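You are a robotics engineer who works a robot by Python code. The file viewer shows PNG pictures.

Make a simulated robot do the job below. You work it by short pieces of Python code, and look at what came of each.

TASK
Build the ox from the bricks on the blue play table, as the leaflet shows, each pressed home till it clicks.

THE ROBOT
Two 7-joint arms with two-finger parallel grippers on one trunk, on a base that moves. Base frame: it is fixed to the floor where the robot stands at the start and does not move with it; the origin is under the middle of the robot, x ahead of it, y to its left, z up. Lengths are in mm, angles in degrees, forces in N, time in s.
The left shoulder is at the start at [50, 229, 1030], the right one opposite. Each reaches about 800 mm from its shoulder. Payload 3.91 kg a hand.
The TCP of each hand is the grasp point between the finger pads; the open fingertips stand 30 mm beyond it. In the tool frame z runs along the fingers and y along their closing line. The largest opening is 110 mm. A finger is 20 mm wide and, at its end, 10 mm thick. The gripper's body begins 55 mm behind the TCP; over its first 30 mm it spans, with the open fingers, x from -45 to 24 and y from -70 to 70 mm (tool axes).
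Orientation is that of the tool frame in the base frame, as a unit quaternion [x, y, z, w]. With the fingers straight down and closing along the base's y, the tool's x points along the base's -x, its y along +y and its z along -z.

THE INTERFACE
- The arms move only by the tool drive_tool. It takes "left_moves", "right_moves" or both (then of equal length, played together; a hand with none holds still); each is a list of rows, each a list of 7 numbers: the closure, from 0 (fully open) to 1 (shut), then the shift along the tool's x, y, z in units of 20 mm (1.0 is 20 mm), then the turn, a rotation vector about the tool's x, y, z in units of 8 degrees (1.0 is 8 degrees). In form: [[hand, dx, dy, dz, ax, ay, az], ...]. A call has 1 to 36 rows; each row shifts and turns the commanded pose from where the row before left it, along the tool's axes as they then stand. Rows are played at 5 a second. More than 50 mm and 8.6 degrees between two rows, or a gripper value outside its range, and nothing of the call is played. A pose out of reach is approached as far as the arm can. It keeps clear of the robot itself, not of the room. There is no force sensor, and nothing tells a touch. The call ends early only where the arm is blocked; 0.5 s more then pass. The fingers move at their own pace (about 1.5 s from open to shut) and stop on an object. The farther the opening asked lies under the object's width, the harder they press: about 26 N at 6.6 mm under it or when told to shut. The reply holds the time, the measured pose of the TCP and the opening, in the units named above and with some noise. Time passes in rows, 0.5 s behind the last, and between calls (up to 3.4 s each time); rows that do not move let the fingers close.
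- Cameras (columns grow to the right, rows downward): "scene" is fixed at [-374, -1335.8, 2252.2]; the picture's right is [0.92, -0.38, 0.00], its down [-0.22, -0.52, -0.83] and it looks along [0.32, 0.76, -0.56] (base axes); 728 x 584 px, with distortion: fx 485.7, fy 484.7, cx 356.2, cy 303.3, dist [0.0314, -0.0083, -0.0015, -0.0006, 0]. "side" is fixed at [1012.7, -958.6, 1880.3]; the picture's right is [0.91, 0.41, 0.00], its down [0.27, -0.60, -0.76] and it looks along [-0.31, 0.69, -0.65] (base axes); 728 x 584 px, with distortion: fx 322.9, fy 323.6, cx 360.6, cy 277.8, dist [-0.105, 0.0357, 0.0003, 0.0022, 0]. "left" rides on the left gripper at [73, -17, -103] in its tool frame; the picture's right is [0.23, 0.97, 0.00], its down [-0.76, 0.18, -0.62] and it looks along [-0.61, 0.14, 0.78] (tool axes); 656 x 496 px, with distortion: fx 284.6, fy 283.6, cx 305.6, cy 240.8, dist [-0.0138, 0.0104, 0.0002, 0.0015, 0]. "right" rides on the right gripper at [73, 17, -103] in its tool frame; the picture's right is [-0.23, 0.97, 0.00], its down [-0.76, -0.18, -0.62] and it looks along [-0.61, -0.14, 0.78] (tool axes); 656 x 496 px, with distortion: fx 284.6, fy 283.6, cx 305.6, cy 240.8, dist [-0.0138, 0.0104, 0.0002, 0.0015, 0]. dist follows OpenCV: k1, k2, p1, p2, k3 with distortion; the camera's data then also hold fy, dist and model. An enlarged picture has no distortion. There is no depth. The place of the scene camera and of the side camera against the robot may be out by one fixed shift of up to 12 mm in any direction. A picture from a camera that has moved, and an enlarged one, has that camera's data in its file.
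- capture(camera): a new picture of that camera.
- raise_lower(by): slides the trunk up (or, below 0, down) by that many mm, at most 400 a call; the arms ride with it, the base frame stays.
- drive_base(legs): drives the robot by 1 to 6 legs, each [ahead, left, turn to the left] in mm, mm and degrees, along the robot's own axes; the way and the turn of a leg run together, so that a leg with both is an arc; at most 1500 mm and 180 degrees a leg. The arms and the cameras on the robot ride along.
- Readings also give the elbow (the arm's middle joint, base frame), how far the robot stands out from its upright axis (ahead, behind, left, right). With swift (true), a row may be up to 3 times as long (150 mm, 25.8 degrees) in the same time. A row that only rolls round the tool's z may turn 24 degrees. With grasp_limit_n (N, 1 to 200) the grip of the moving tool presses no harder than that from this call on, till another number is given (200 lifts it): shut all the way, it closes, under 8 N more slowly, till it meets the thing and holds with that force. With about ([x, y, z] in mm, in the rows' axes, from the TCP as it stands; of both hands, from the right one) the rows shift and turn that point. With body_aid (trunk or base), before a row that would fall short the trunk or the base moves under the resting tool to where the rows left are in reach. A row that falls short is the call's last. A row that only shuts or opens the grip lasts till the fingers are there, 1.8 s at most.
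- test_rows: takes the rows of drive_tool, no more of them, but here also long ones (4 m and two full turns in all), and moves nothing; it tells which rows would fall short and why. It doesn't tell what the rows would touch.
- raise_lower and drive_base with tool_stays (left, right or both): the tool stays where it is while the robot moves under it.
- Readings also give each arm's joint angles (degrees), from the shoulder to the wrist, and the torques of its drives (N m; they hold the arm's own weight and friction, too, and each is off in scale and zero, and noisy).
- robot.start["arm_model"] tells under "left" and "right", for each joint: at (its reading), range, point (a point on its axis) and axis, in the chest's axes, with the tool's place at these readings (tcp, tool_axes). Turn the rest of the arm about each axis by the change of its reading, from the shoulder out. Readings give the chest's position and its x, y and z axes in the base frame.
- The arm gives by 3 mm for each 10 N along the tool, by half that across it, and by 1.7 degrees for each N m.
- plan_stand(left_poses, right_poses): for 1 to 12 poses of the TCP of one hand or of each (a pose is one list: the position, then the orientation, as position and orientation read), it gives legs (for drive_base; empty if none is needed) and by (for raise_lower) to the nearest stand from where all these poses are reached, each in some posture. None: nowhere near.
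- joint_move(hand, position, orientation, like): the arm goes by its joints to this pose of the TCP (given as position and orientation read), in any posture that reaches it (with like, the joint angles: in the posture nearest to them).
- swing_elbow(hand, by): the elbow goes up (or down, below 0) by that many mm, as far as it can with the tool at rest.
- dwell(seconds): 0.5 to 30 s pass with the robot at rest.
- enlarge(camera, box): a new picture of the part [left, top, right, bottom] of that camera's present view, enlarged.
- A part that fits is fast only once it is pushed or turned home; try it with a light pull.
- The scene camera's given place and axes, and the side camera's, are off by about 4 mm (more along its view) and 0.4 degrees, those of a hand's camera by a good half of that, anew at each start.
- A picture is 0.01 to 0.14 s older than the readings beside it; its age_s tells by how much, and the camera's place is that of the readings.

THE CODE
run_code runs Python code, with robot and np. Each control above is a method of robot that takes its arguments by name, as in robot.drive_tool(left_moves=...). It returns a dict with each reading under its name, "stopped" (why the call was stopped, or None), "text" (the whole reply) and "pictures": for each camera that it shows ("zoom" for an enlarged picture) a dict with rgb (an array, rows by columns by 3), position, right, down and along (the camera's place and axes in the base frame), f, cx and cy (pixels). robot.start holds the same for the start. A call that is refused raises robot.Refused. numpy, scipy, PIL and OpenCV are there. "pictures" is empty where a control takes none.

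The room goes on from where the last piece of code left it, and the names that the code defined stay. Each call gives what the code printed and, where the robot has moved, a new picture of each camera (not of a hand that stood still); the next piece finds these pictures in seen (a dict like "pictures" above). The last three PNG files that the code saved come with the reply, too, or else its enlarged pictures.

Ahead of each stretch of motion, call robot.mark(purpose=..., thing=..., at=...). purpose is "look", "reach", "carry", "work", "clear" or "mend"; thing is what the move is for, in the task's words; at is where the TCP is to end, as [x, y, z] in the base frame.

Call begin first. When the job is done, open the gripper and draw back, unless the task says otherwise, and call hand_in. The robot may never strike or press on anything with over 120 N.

Request:
begin()

```text
The code runs in /workdir/runs/start0.
time: 0.0
left_position: [530.4, 194.0, 912.1]
left_orientation: [0.0, 1.0, 0.0, -0.001]
left_finger_gap: 110.0
left_joint angles: [77.2, 30.2, -55.7, 81.5, 73.5, -115.2, 44.2]
left_joint torques: [11.69, -0.16, 4.44, 1.54, 0.06, 0.0, 0.01]
left_elbow: [320.1, 371.5, 979.2]
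right_position: [314.5, -473.6, 898.4]
right_orientation: [0.0, 1.0, 0.001, 0.001]
right_finger_gap: 109.9
right_joint angles: [45.9, 103.1, -41.7, 114.2, 100.3, -90.8, 15.1]
right_joint torques: [4.57, 8.72, 5.48, -0.83, -0.04, -0.07, 0.08]
right_elbow: [17.2, -536.0, 1080.9]
trunk travel left (down, up): [-250.0, 253.0]
robot x, y, heading: [-1.7, 2.9, 0.1]
stands out: [580.0, 295.0, 445.0, 594.0]
chest position: [0.7, -0.1, 1029.8]
chest axes: [[1.0, 0.0, 0.0], [0.0, 1.0, 0.0], [0.0, 0.0, 1.0]]
at 0 s; pictures: scene, right, left, side
```

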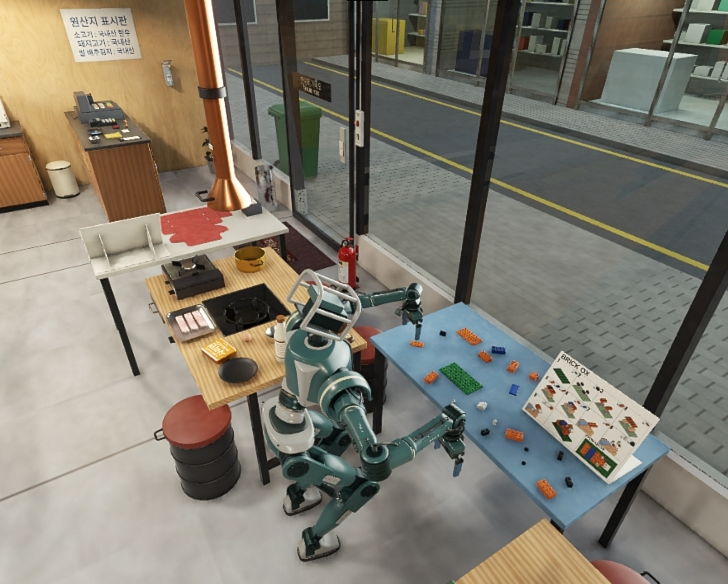

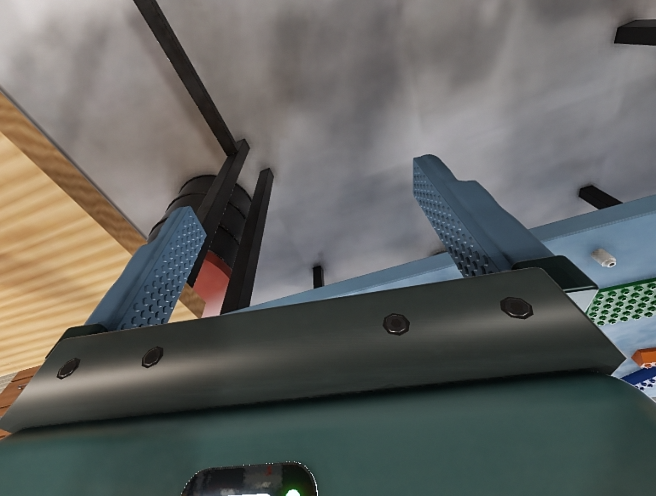

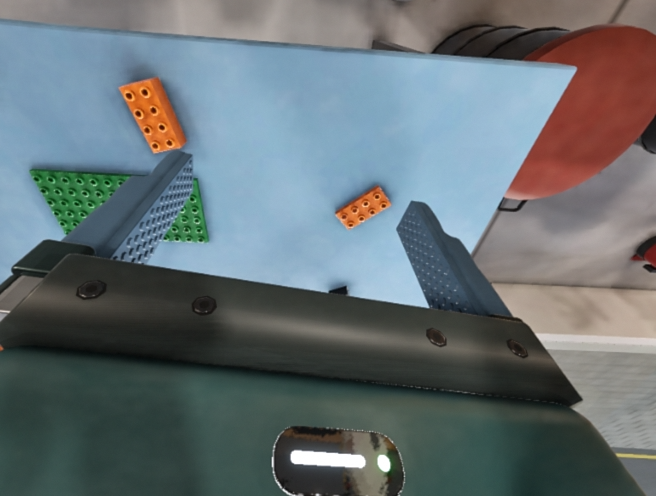

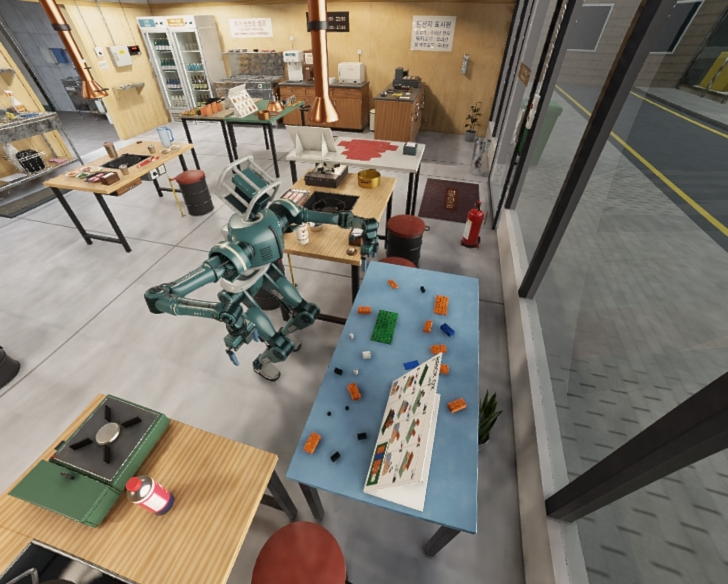

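```python
from PIL import Image
import cv2, os
print(os.getcwd())
def save(p,name):
    Image.fromarray(np.asarray(p['rgb']).astype(np.uint8)).save(name)
r=robot.enlarge(camera='scene',box=[515,345,665,490])
z=r['pictures']['zoom']; print(z['rgb'].shape, {k:v for k,v in z.items() if k!='rgb'})
save(z,'leaf.png')
r=robot.enlarge(camera='scene',box=[400,310,560,440]); save(r['pictures']['zoom'],'t1.png')
r=robot.enlarge(camera='scene',box=[460,390,620,520]); save(r['pictures']['zoom'],'t2.png')
print(robot.start.keys())
print(robot.start['arm_model'])
```

```text
/workdir/runs/start0
(581, 728, 3) {'position': array([ -374. , -1335.8,  2252.2]), 'right': array([ 0.9238, -0.3828,  0.    ]), 'down': array([-0.2154, -0.5198, -0.8267]), 'along': array([ 0.3165,  0.7637, -0.5627]), 'f': 1953.5, 'cx': -568.6, 'cy': -167.7, 'age_s': 0.094}
dict_keys(['stopped', 'text', 'time', 'left_position', 'left_orientation', 'left_finger_gap', 'left_joint angles', 'left_joint torques', 'left_elbow', 'right_position', 'right_orientation', 'right_finger_gap', 'right_joint angles', 'right_joint torques', 'right_elbow', 'trunk travel left (down, up)', 'robot x, y, heading', 'stands out', 'chest position', 'chest axes', 'pictures', 'arm_model'])
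{'left': {'at': [77.25, 30.2, -55.66, 81.49, 73.54, -115.17, 44.24], 'range': [[-66.0, 170.0], [-23.0, 147.0], [-147.0, 147.0], [2.0, 144.0], [-164.0, 164.0], [-115.0, 115.0], [-172.0, 172.0]], 'point': [[50.0, 164.6, 0.0], [50.0, 229.0, 0.0], [128.4, 275.8, -17.7], [321.9, 370.6, -50.0], [399.3, 322.1, -14.3], [531.6, 193.3, 72.4], [531.6, 193.3, 17.4]], 'axis': [[0.0, -1.0, 0.0], [0.2207, 0.0, 0.9753], [-0.843, -0.503, 0.1908], [0.0944, -0.4875, -0.868], [-0.6485, 0.6314, -0.4252], [-0.6976, -0.7165, 0.0001], [0.0001, 0.0, 1.0]], 'slides': [False, False, False, False, False, False, False], 'tcp': [531.6, 193.3, -117.6], 'tool_axes': [[-1.0, -0.0002, 0.0001], [-0.0002, 1.0, 0.0], [-0.0001, 0.0, -1.0]]}, 'right': {'at': [45.9, 103.13, -41.69, 114.17, 100.31, -90.77, 15.12], 'range': [[-66.0, 170.0], [-23.0, 147.0], [-147.0, 147.0], [2.0, 144.0], [-164.0, 164.0], [-115.0, 115.0], [-172.0, 172.0]], 'point': [[50.0, -164.6, 0.0], [50.0, -229.0, 0.0], [34.8, -319.6, 14.7], [19.1, -533.9, 50.7], [116.9, -527.9, 55.6], [313.8, -474.6, 58.3], [313.8, -474.6, 3.3]], 'axis': [[0.0, -1.0, 0.0], [-0.6959, 0.0, -0.7181], [-0.1631, -0.9739, 0.158], [-0.0595, 0.1696, 0.9837], [0.9652, 0.261, 0.0134], [0.2611, -0.9653, 0.0002], [0.0, -0.0002, -1.0]], 'slides': [False, False, False, False, False, False, False], 'tcp': [313.8, -474.7, -131.7], 'tool_axes': [[-1.0, -0.0001, 0.0], [-0.0001, 1.0, -0.0002], [0.0, -0.0002, -1.0]]}}
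at 0 s; pictures: leaf.png, t1.png, t2.png
```

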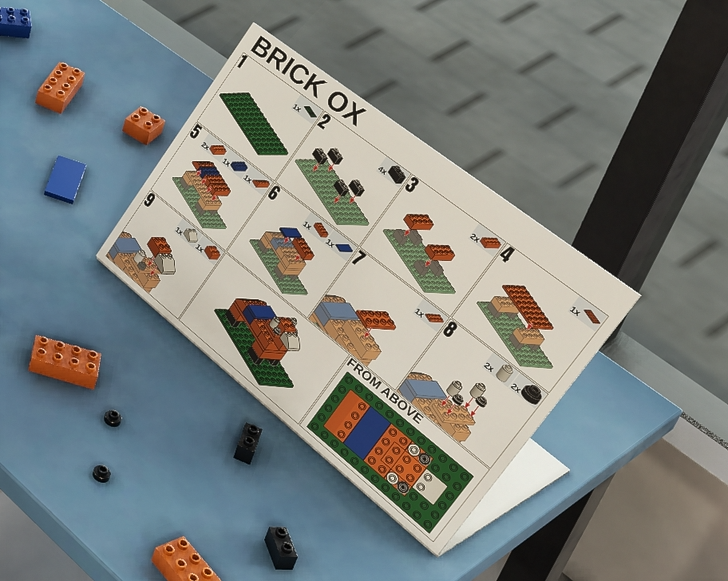

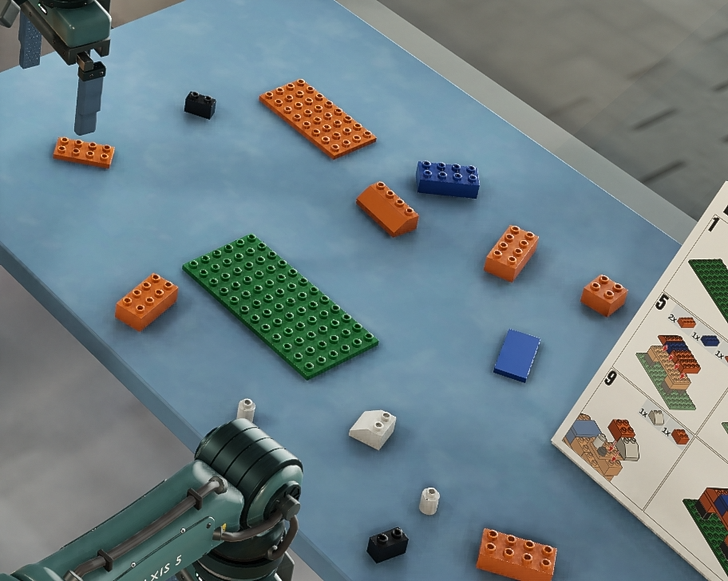

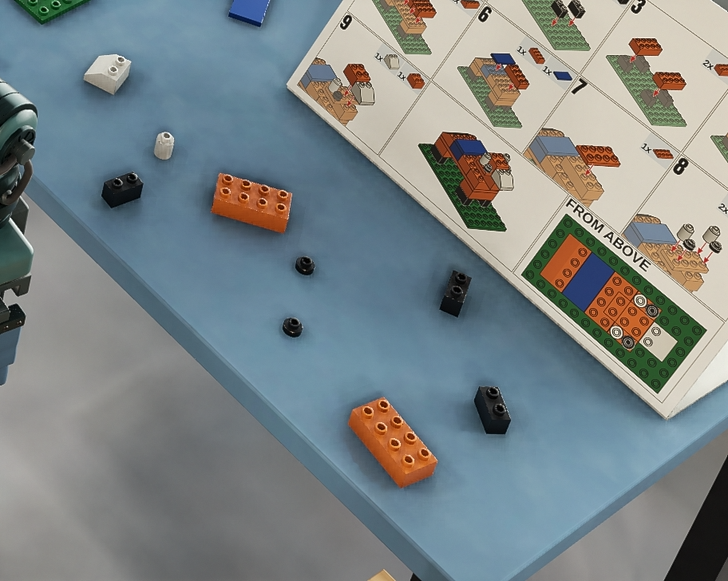

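```python
r=robot.enlarge(camera='scene',box=[530,345,620,417]); za=r['pictures']['zoom']; print(za['rgb'].shape, za['f']); save(za,'a.png')
r=robot.enlarge(camera='scene',box=[570,385,660,457]); zb=r['pictures']['zoom']; save(zb,'b.png')
r=robot.enlarge(camera='scene',box=[545,412,635,484]); zc=r['pictures']['zoom']; save(zc,'c.png')
```

```text
(581, 728, 3) 3925.1
at 0 s; pictures: a.png, b.png, c.png
```

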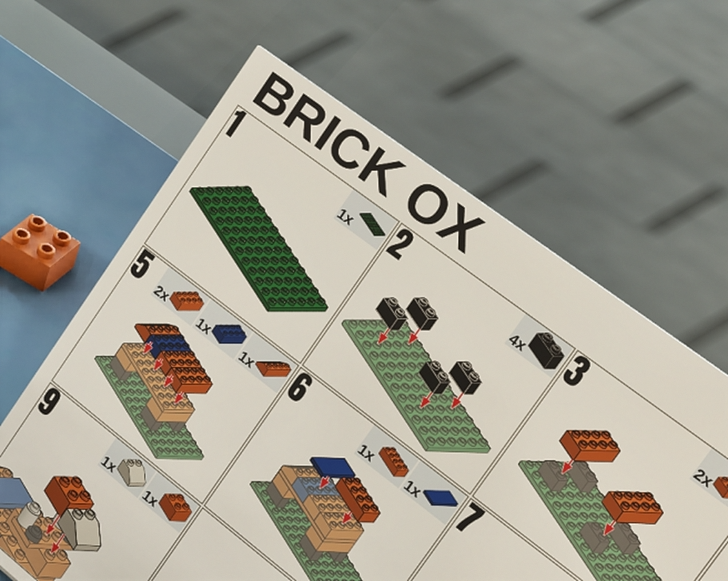

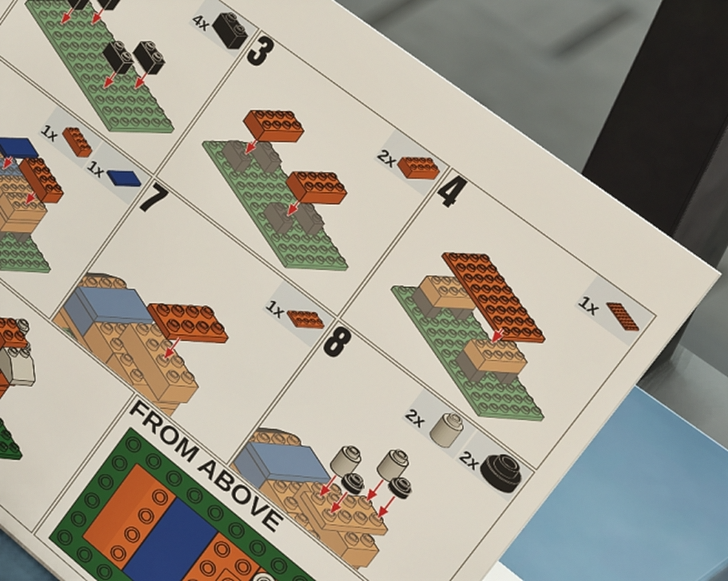

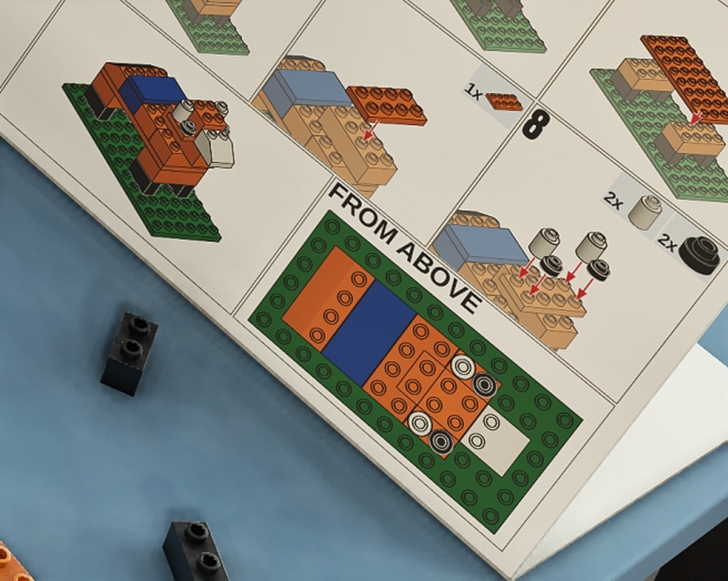

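```python
def norm(z,uv):
    uv=np.asarray(uv,float); return (uv-np.array([z['cx'],z['cy']]))/z['f']
zl={'f':1953.5,'cx':-568.6,'cy':-167.7}
cn=norm(zl,[(252,22),(641,294),(441,555),(97,258)])
W,H=2100,1485
Hm=cv2.getPerspectiveTransform(np.float32([(0,0),(W,0),(W,H),(0,H)]),np.float32(cn))
def panel(x0,y0,x1,y1,scale=1.5,name='p.png'):
    pts=cv2.perspectiveTransform(np.float32([[(x0,y0),(x1,y0),(x1,y1),(x0,y1)]]),Hm)[0]
    uv=pts*np.array([485.7,484.7])+np.array([356.2,303.3])
    r2=(pts**2).sum(1,keepdims=True)
    uv=pts*(1+0.0314*r2-0.0083*r2*r2)*np.array([485.7,484.7])+np.array([356.2,303.3])
    c=(uv.min(0)+uv.max(0))/2; s=(uv.max(0)-uv.min(0)); w=max(s[0],s[1]*1.25)*1.15
    z=robot.enlarge(camera='scene',box=[int(c[0]-w/2),int(c[1]-w/2.5),int(c[0]+w/2),int(c[1]+w/2.5)])['pictures']['zoom']
    K=np.array([[z['f'],0,z['cx']],[0,z['f'],z['cy']],[0,0,1]])
    A=np.array([[1/scale,0,x0],[0,1/scale,y0],[0,0,1]])
    im=cv2.warpPerspective(np.asarray(z['rgb']).astype(np.uint8),K@Hm@A,(int((x1-x0)*scale),int((y1-y0)*scale)),flags=cv2.INTER_CUBIC|cv2.WARP_INVERSE_MAP)
    Image.fromarray(im).save(name); return im
panel(0,0,2100,1485,0.6,'p0.png')
panel(530,180,1060,620,2.2,'p2.png')
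panel(1040,180,1570,620,2.2,'p3.png');
```

```text
at 0 s; pictures: p0.png, p2.png, p3.png
```

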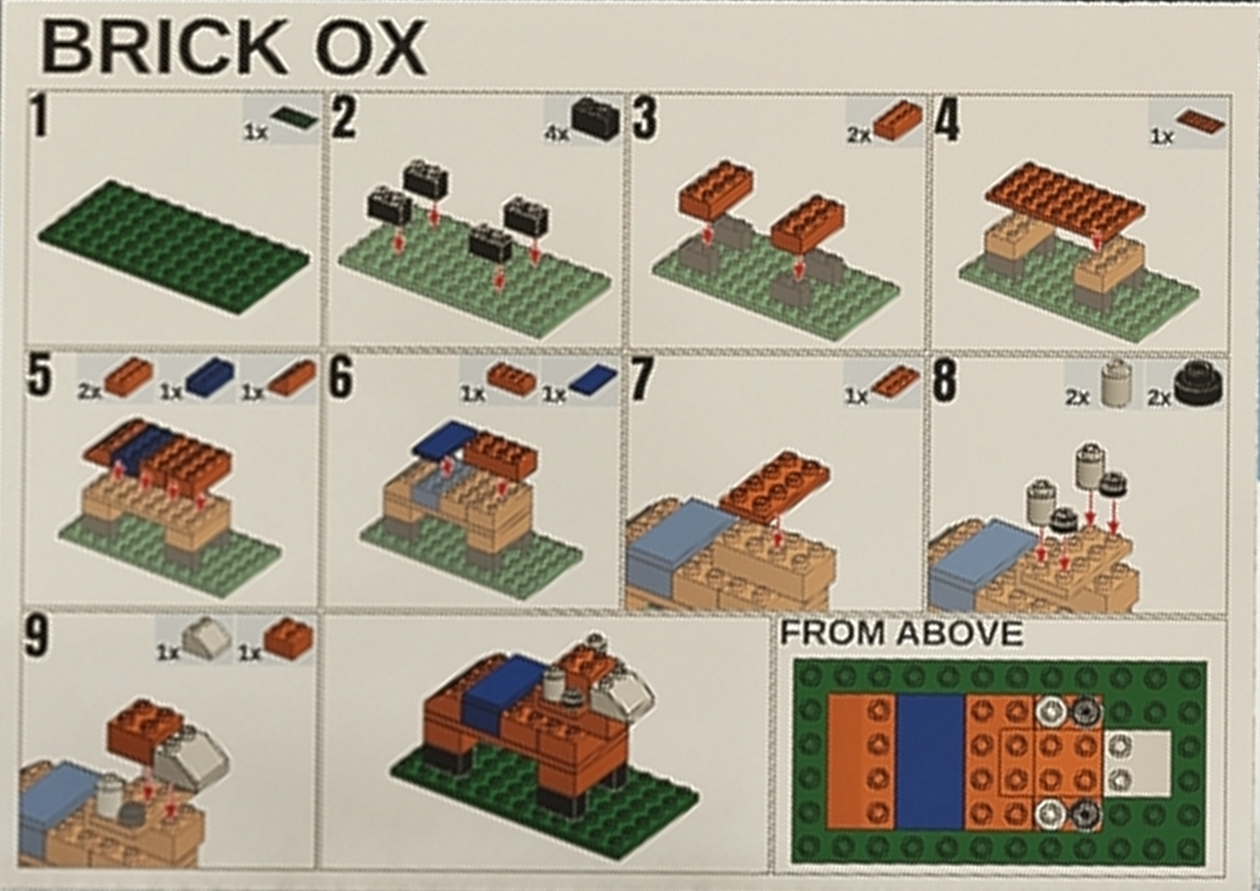

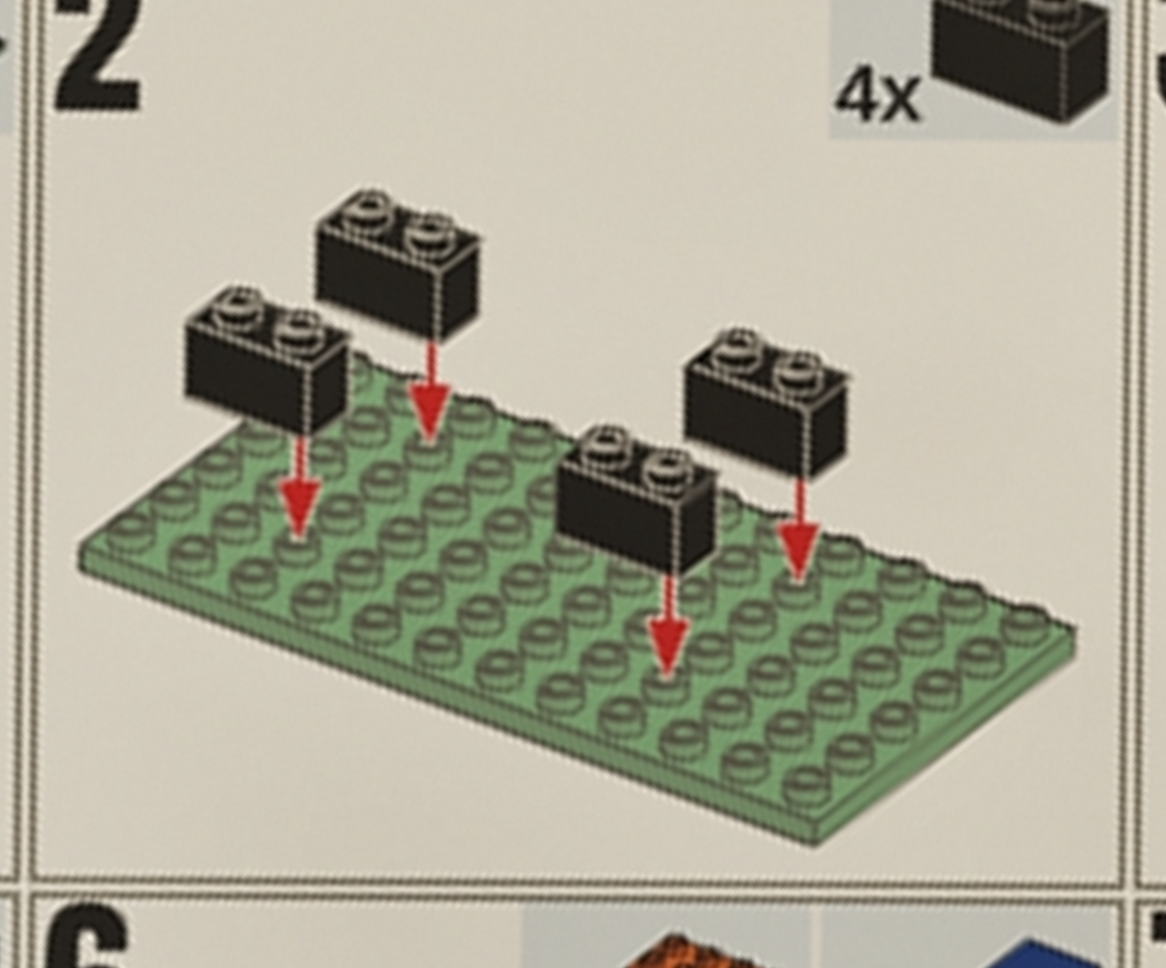

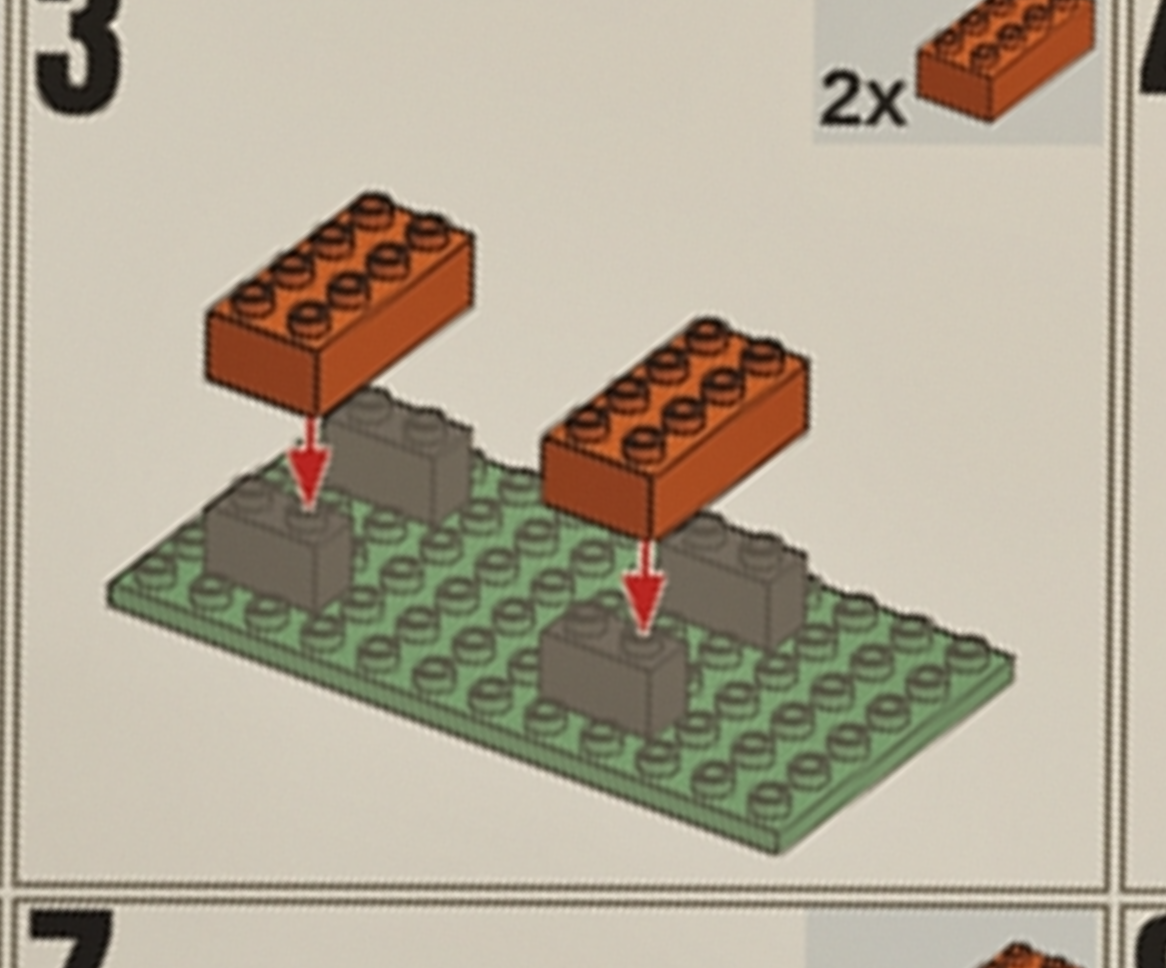

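```python
panel(1540,150,2070,600,2.2,'p4.png')
panel(30,580,550,1030,2.2,'p5.png')
panel(530,580,1060,1030,2.2,'p6.png');
```

```text
at 0 s; pictures: p4.png, p5.png, p6.png
```

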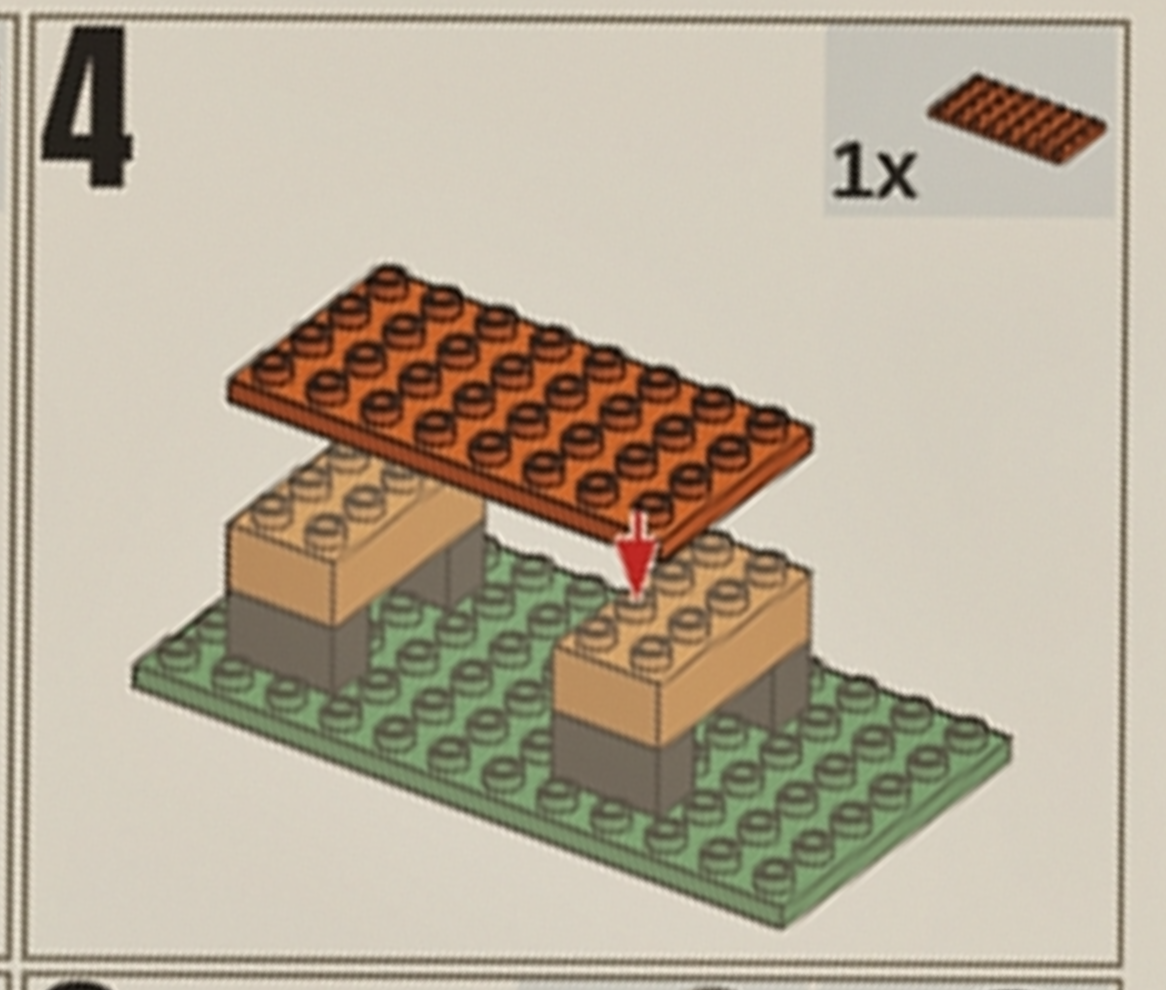

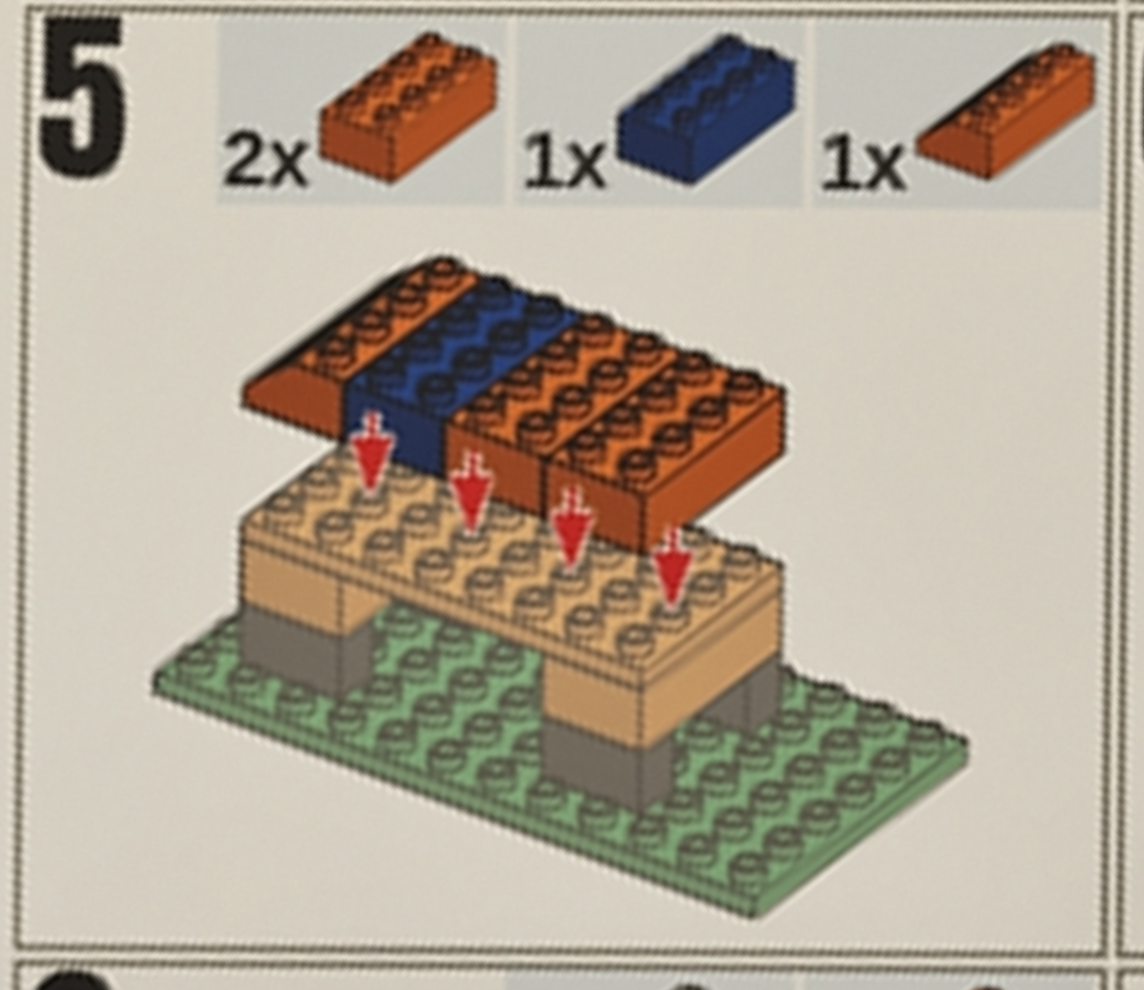

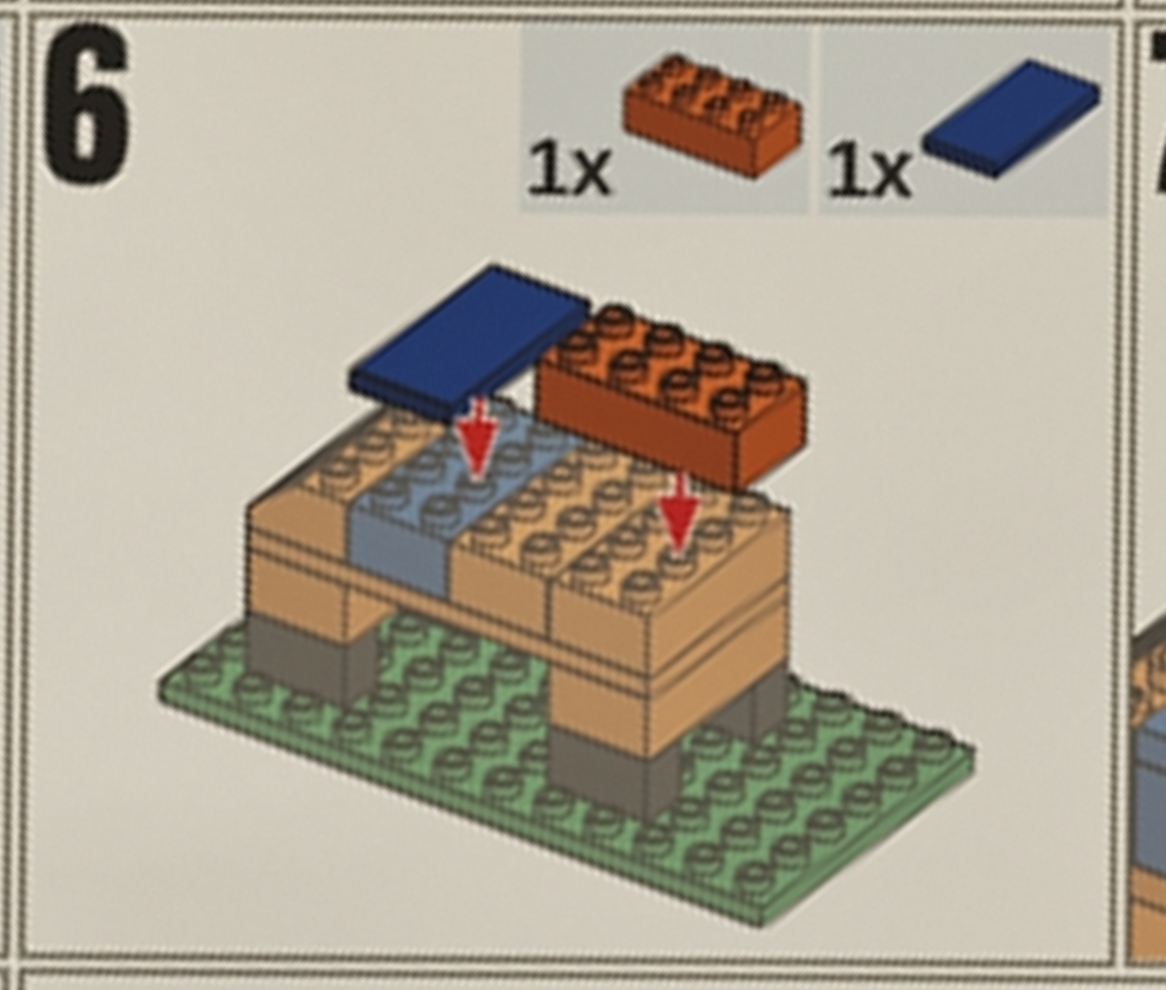

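```python
panel(1030,580,1560,1030,2.2,'p7.png')
panel(1540,580,2070,1030,2.2,'p8.png')
panel(20,1010,550,1460,2.2,'p9.png');
```

```text
at 0 s; pictures: p7.png, p8.png, p9.png
```

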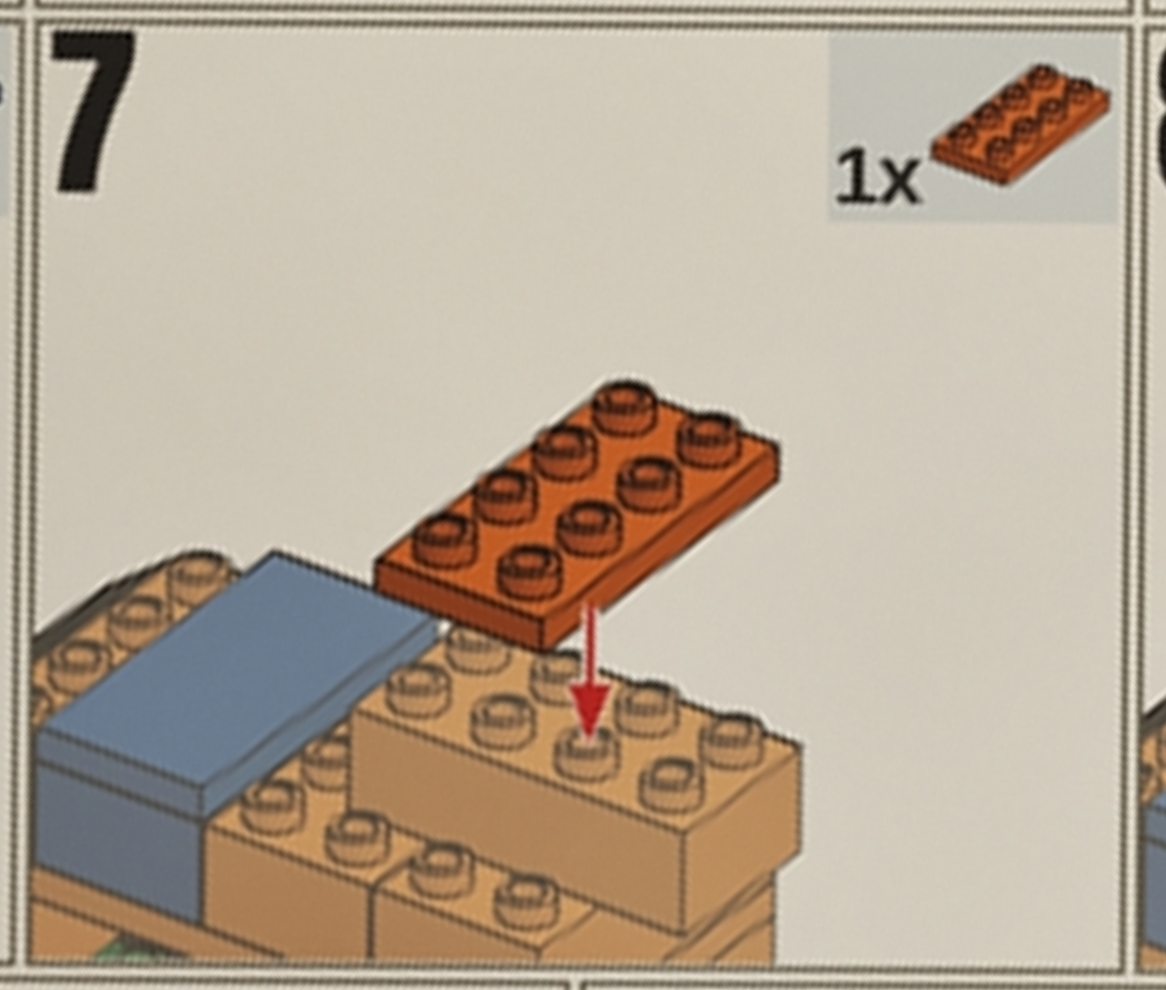

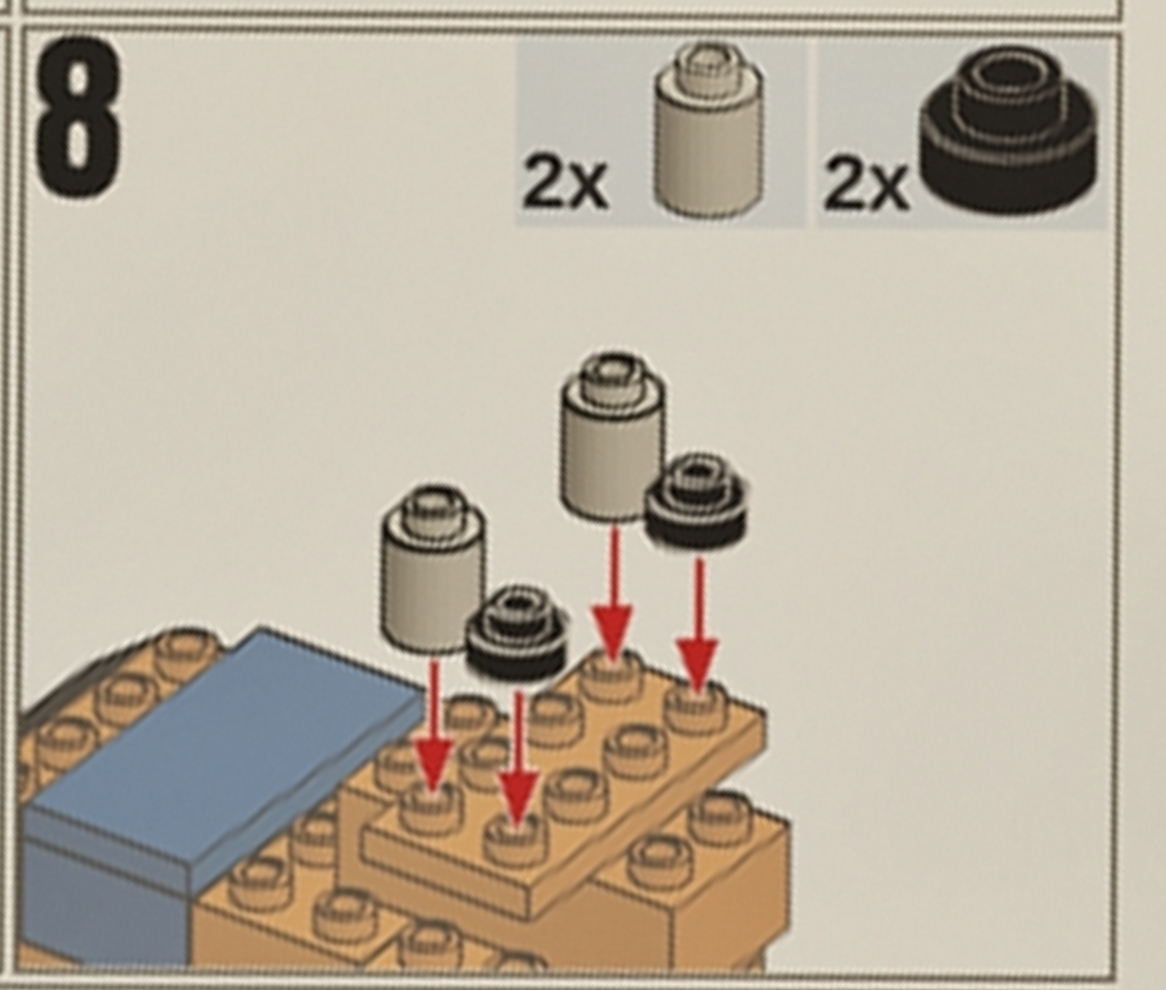

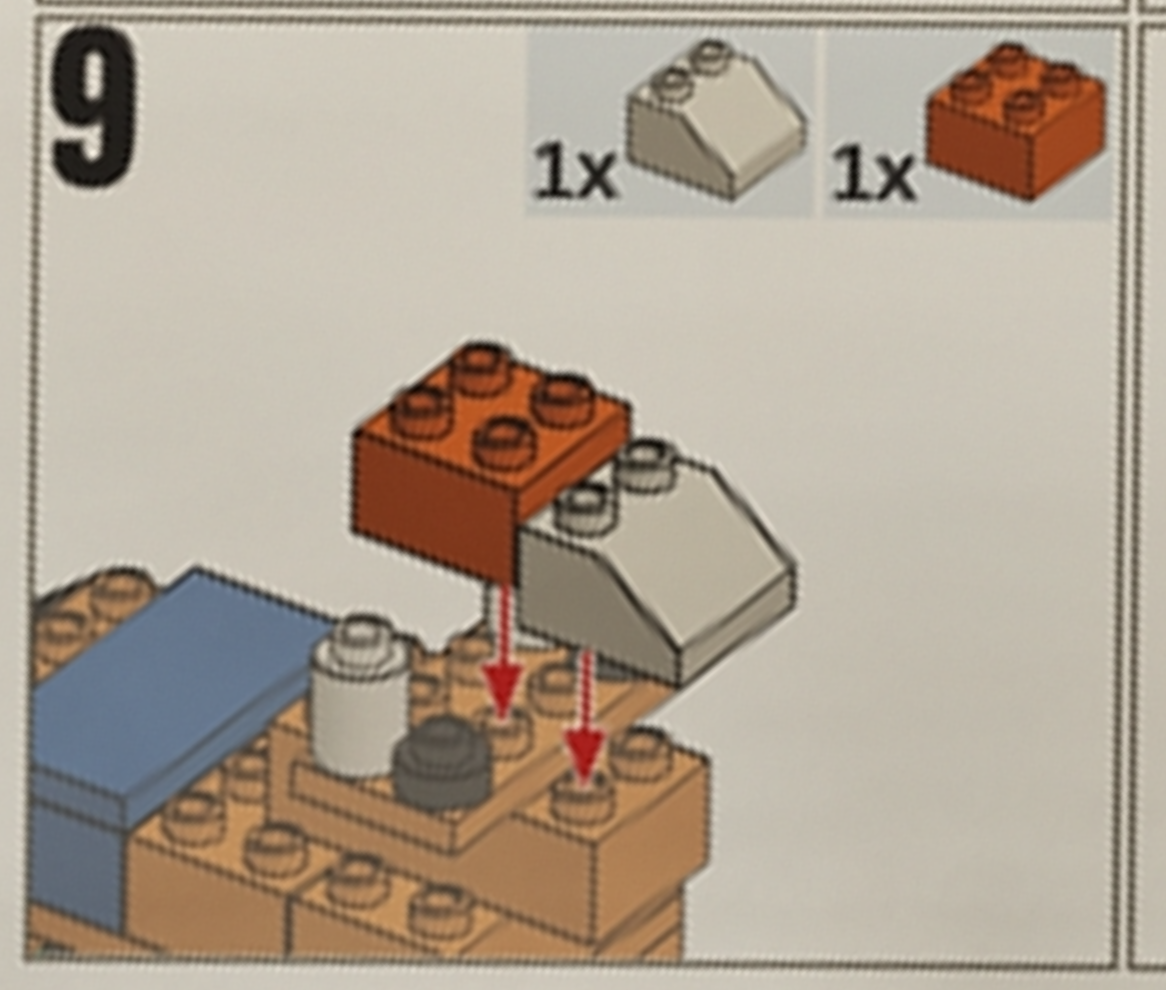

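```python
panel(600,1020,1220,1460,2.0,'p10.png')
panel(1290,1020,2060,1470,1.7,'p11.png');
```

```text
at 0 s; pictures: p10.png, p11.png
```

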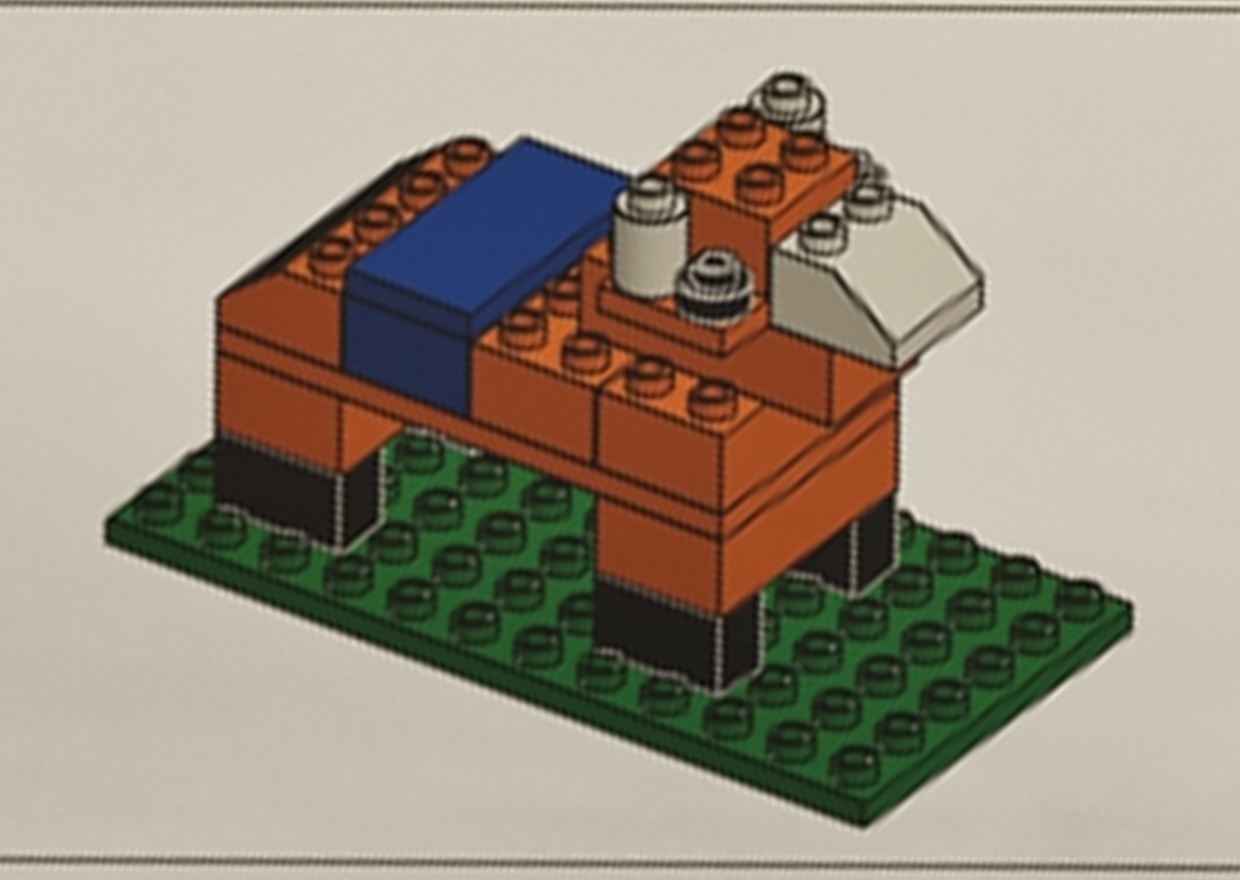

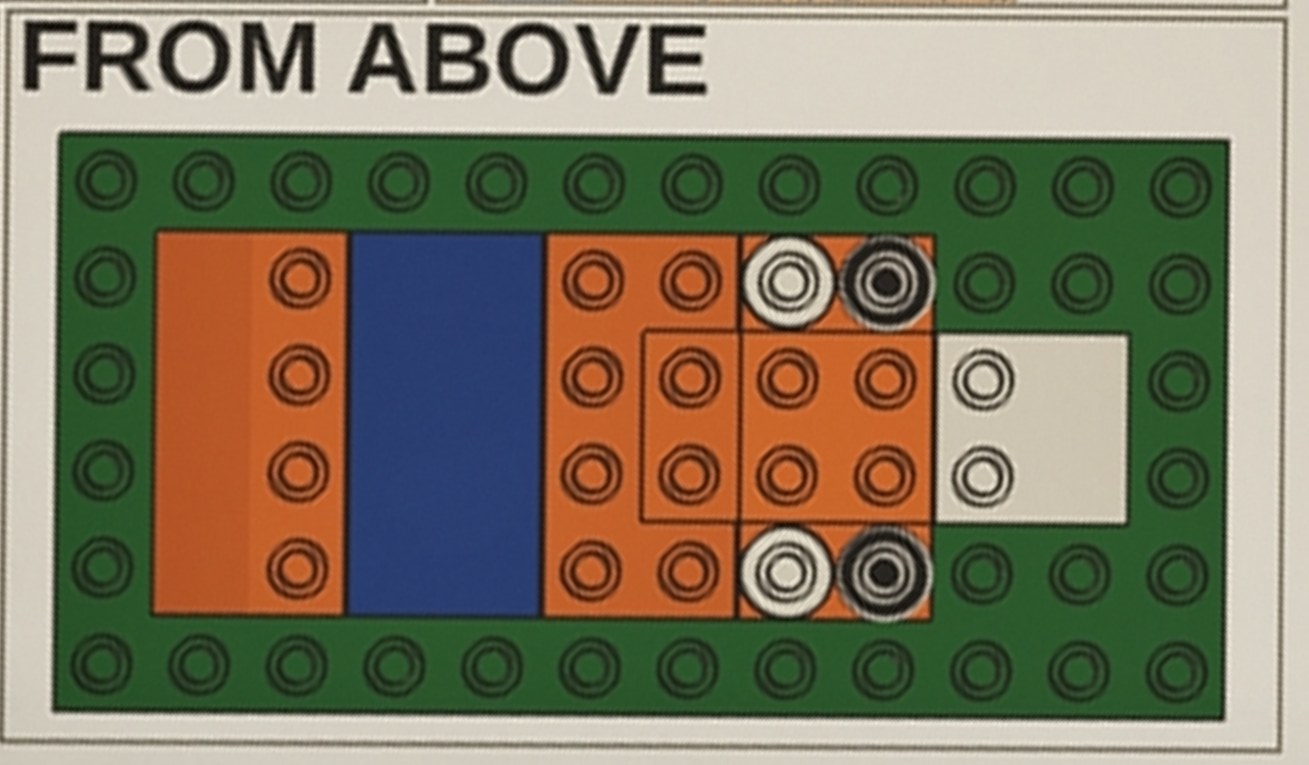

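```python
for k,p in robot.start['pictures'].items(): print(k,{a:b for a,b in p.items() if a!='rgb'})
S1=robot.enlarge(camera='side',box=[345,262,465,358])['pictures']['zoom']; save(S1,'s1.png')
S2=robot.enlarge(camera='side',box=[290,340,430,480])['pictures']['zoom']; save(S2,'s2.png')
S3=robot.enlarge(camera='side',box=[375,330,495,426])['pictures']['zoom']; save(S3,'s3.png')
for S in (S1,S2,S3): print(S['rgb'].shape,S['f'],S['cx'],S['cy'])
```

```text
scene {'position': array([ -374. , -1335.8,  2252.2]), 'right': array([ 0.9238, -0.3828,  0.    ]), 'down': array([-0.2154, -0.5198, -0.8267]), 'along': array([ 0.3165,  0.7637, -0.5627]), 'f': 485.7, 'cx': 356.2, 'cy': 303.3, 'fy': 484.7, 'dist': array([ 0.0314, -0.0083, -0.0015, -0.0006,  0.    ]), 'model': 'radial', 'age_s': 0.094}
right {'position': array([ 240.4, -457.4, 1000.5]), 'right': array([ 0.2252,  0.9743, -0.0015]), 'down': array([ 0.7626, -0.1753,  0.6227]), 'along': array([ 0.6064, -0.1413, -0.7825]), 'f': 284.6, 'cx': 305.6, 'cy': 240.8, 'fy': 283.6, 'dist': array([-0.0138,  0.0104,  0.0002,  0.0015,  0.    ]), 'model': 'radial', 'age_s': 0.109}
left {'position': array([ 457.6,  177.1, 1015.8]), 'right': array([-2.273e-01,  9.738e-01,  6.000e-04]), 'down': array([0.7618, 0.1774, 0.623 ]), 'along': array([ 0.6066,  0.1421, -0.7822]), 'f': 284.6, 'cx': 305.6, 'cy': 240.8, 'fy': 283.6, 'dist': array([-0.0138,  0.0104,  0.0002,  0.0015,  0.    ]), 'model': 'radial', 'age_s': 0.109}
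side {'position': array([1012.7, -958.6, 1880.3]), 'right': array([0.9121, 0.41  , 0.    ]), 'down': array([ 0.2683, -0.5969, -0.7561]), 'along': array([-0.31  ,  0.6897, -0.6544]), 'f': 322.9, 'cx': 360.6, 'cy': 277.8, 'fy': 323.6, 'dist': array([-0.105 ,  0.0357,  0.0003,  0.0022,  0.    ]), 'model': 'radial', 'age_s': 0.126}
(581, 728, 3) 1932.2 94.3 95.1
(581, 728, 3) 1264.6 368.1 -244.0
(581, 728, 3) 1858.4 -77.4 -300.5
at 0 s; pictures: s1.png, s2.png, s3.png
```

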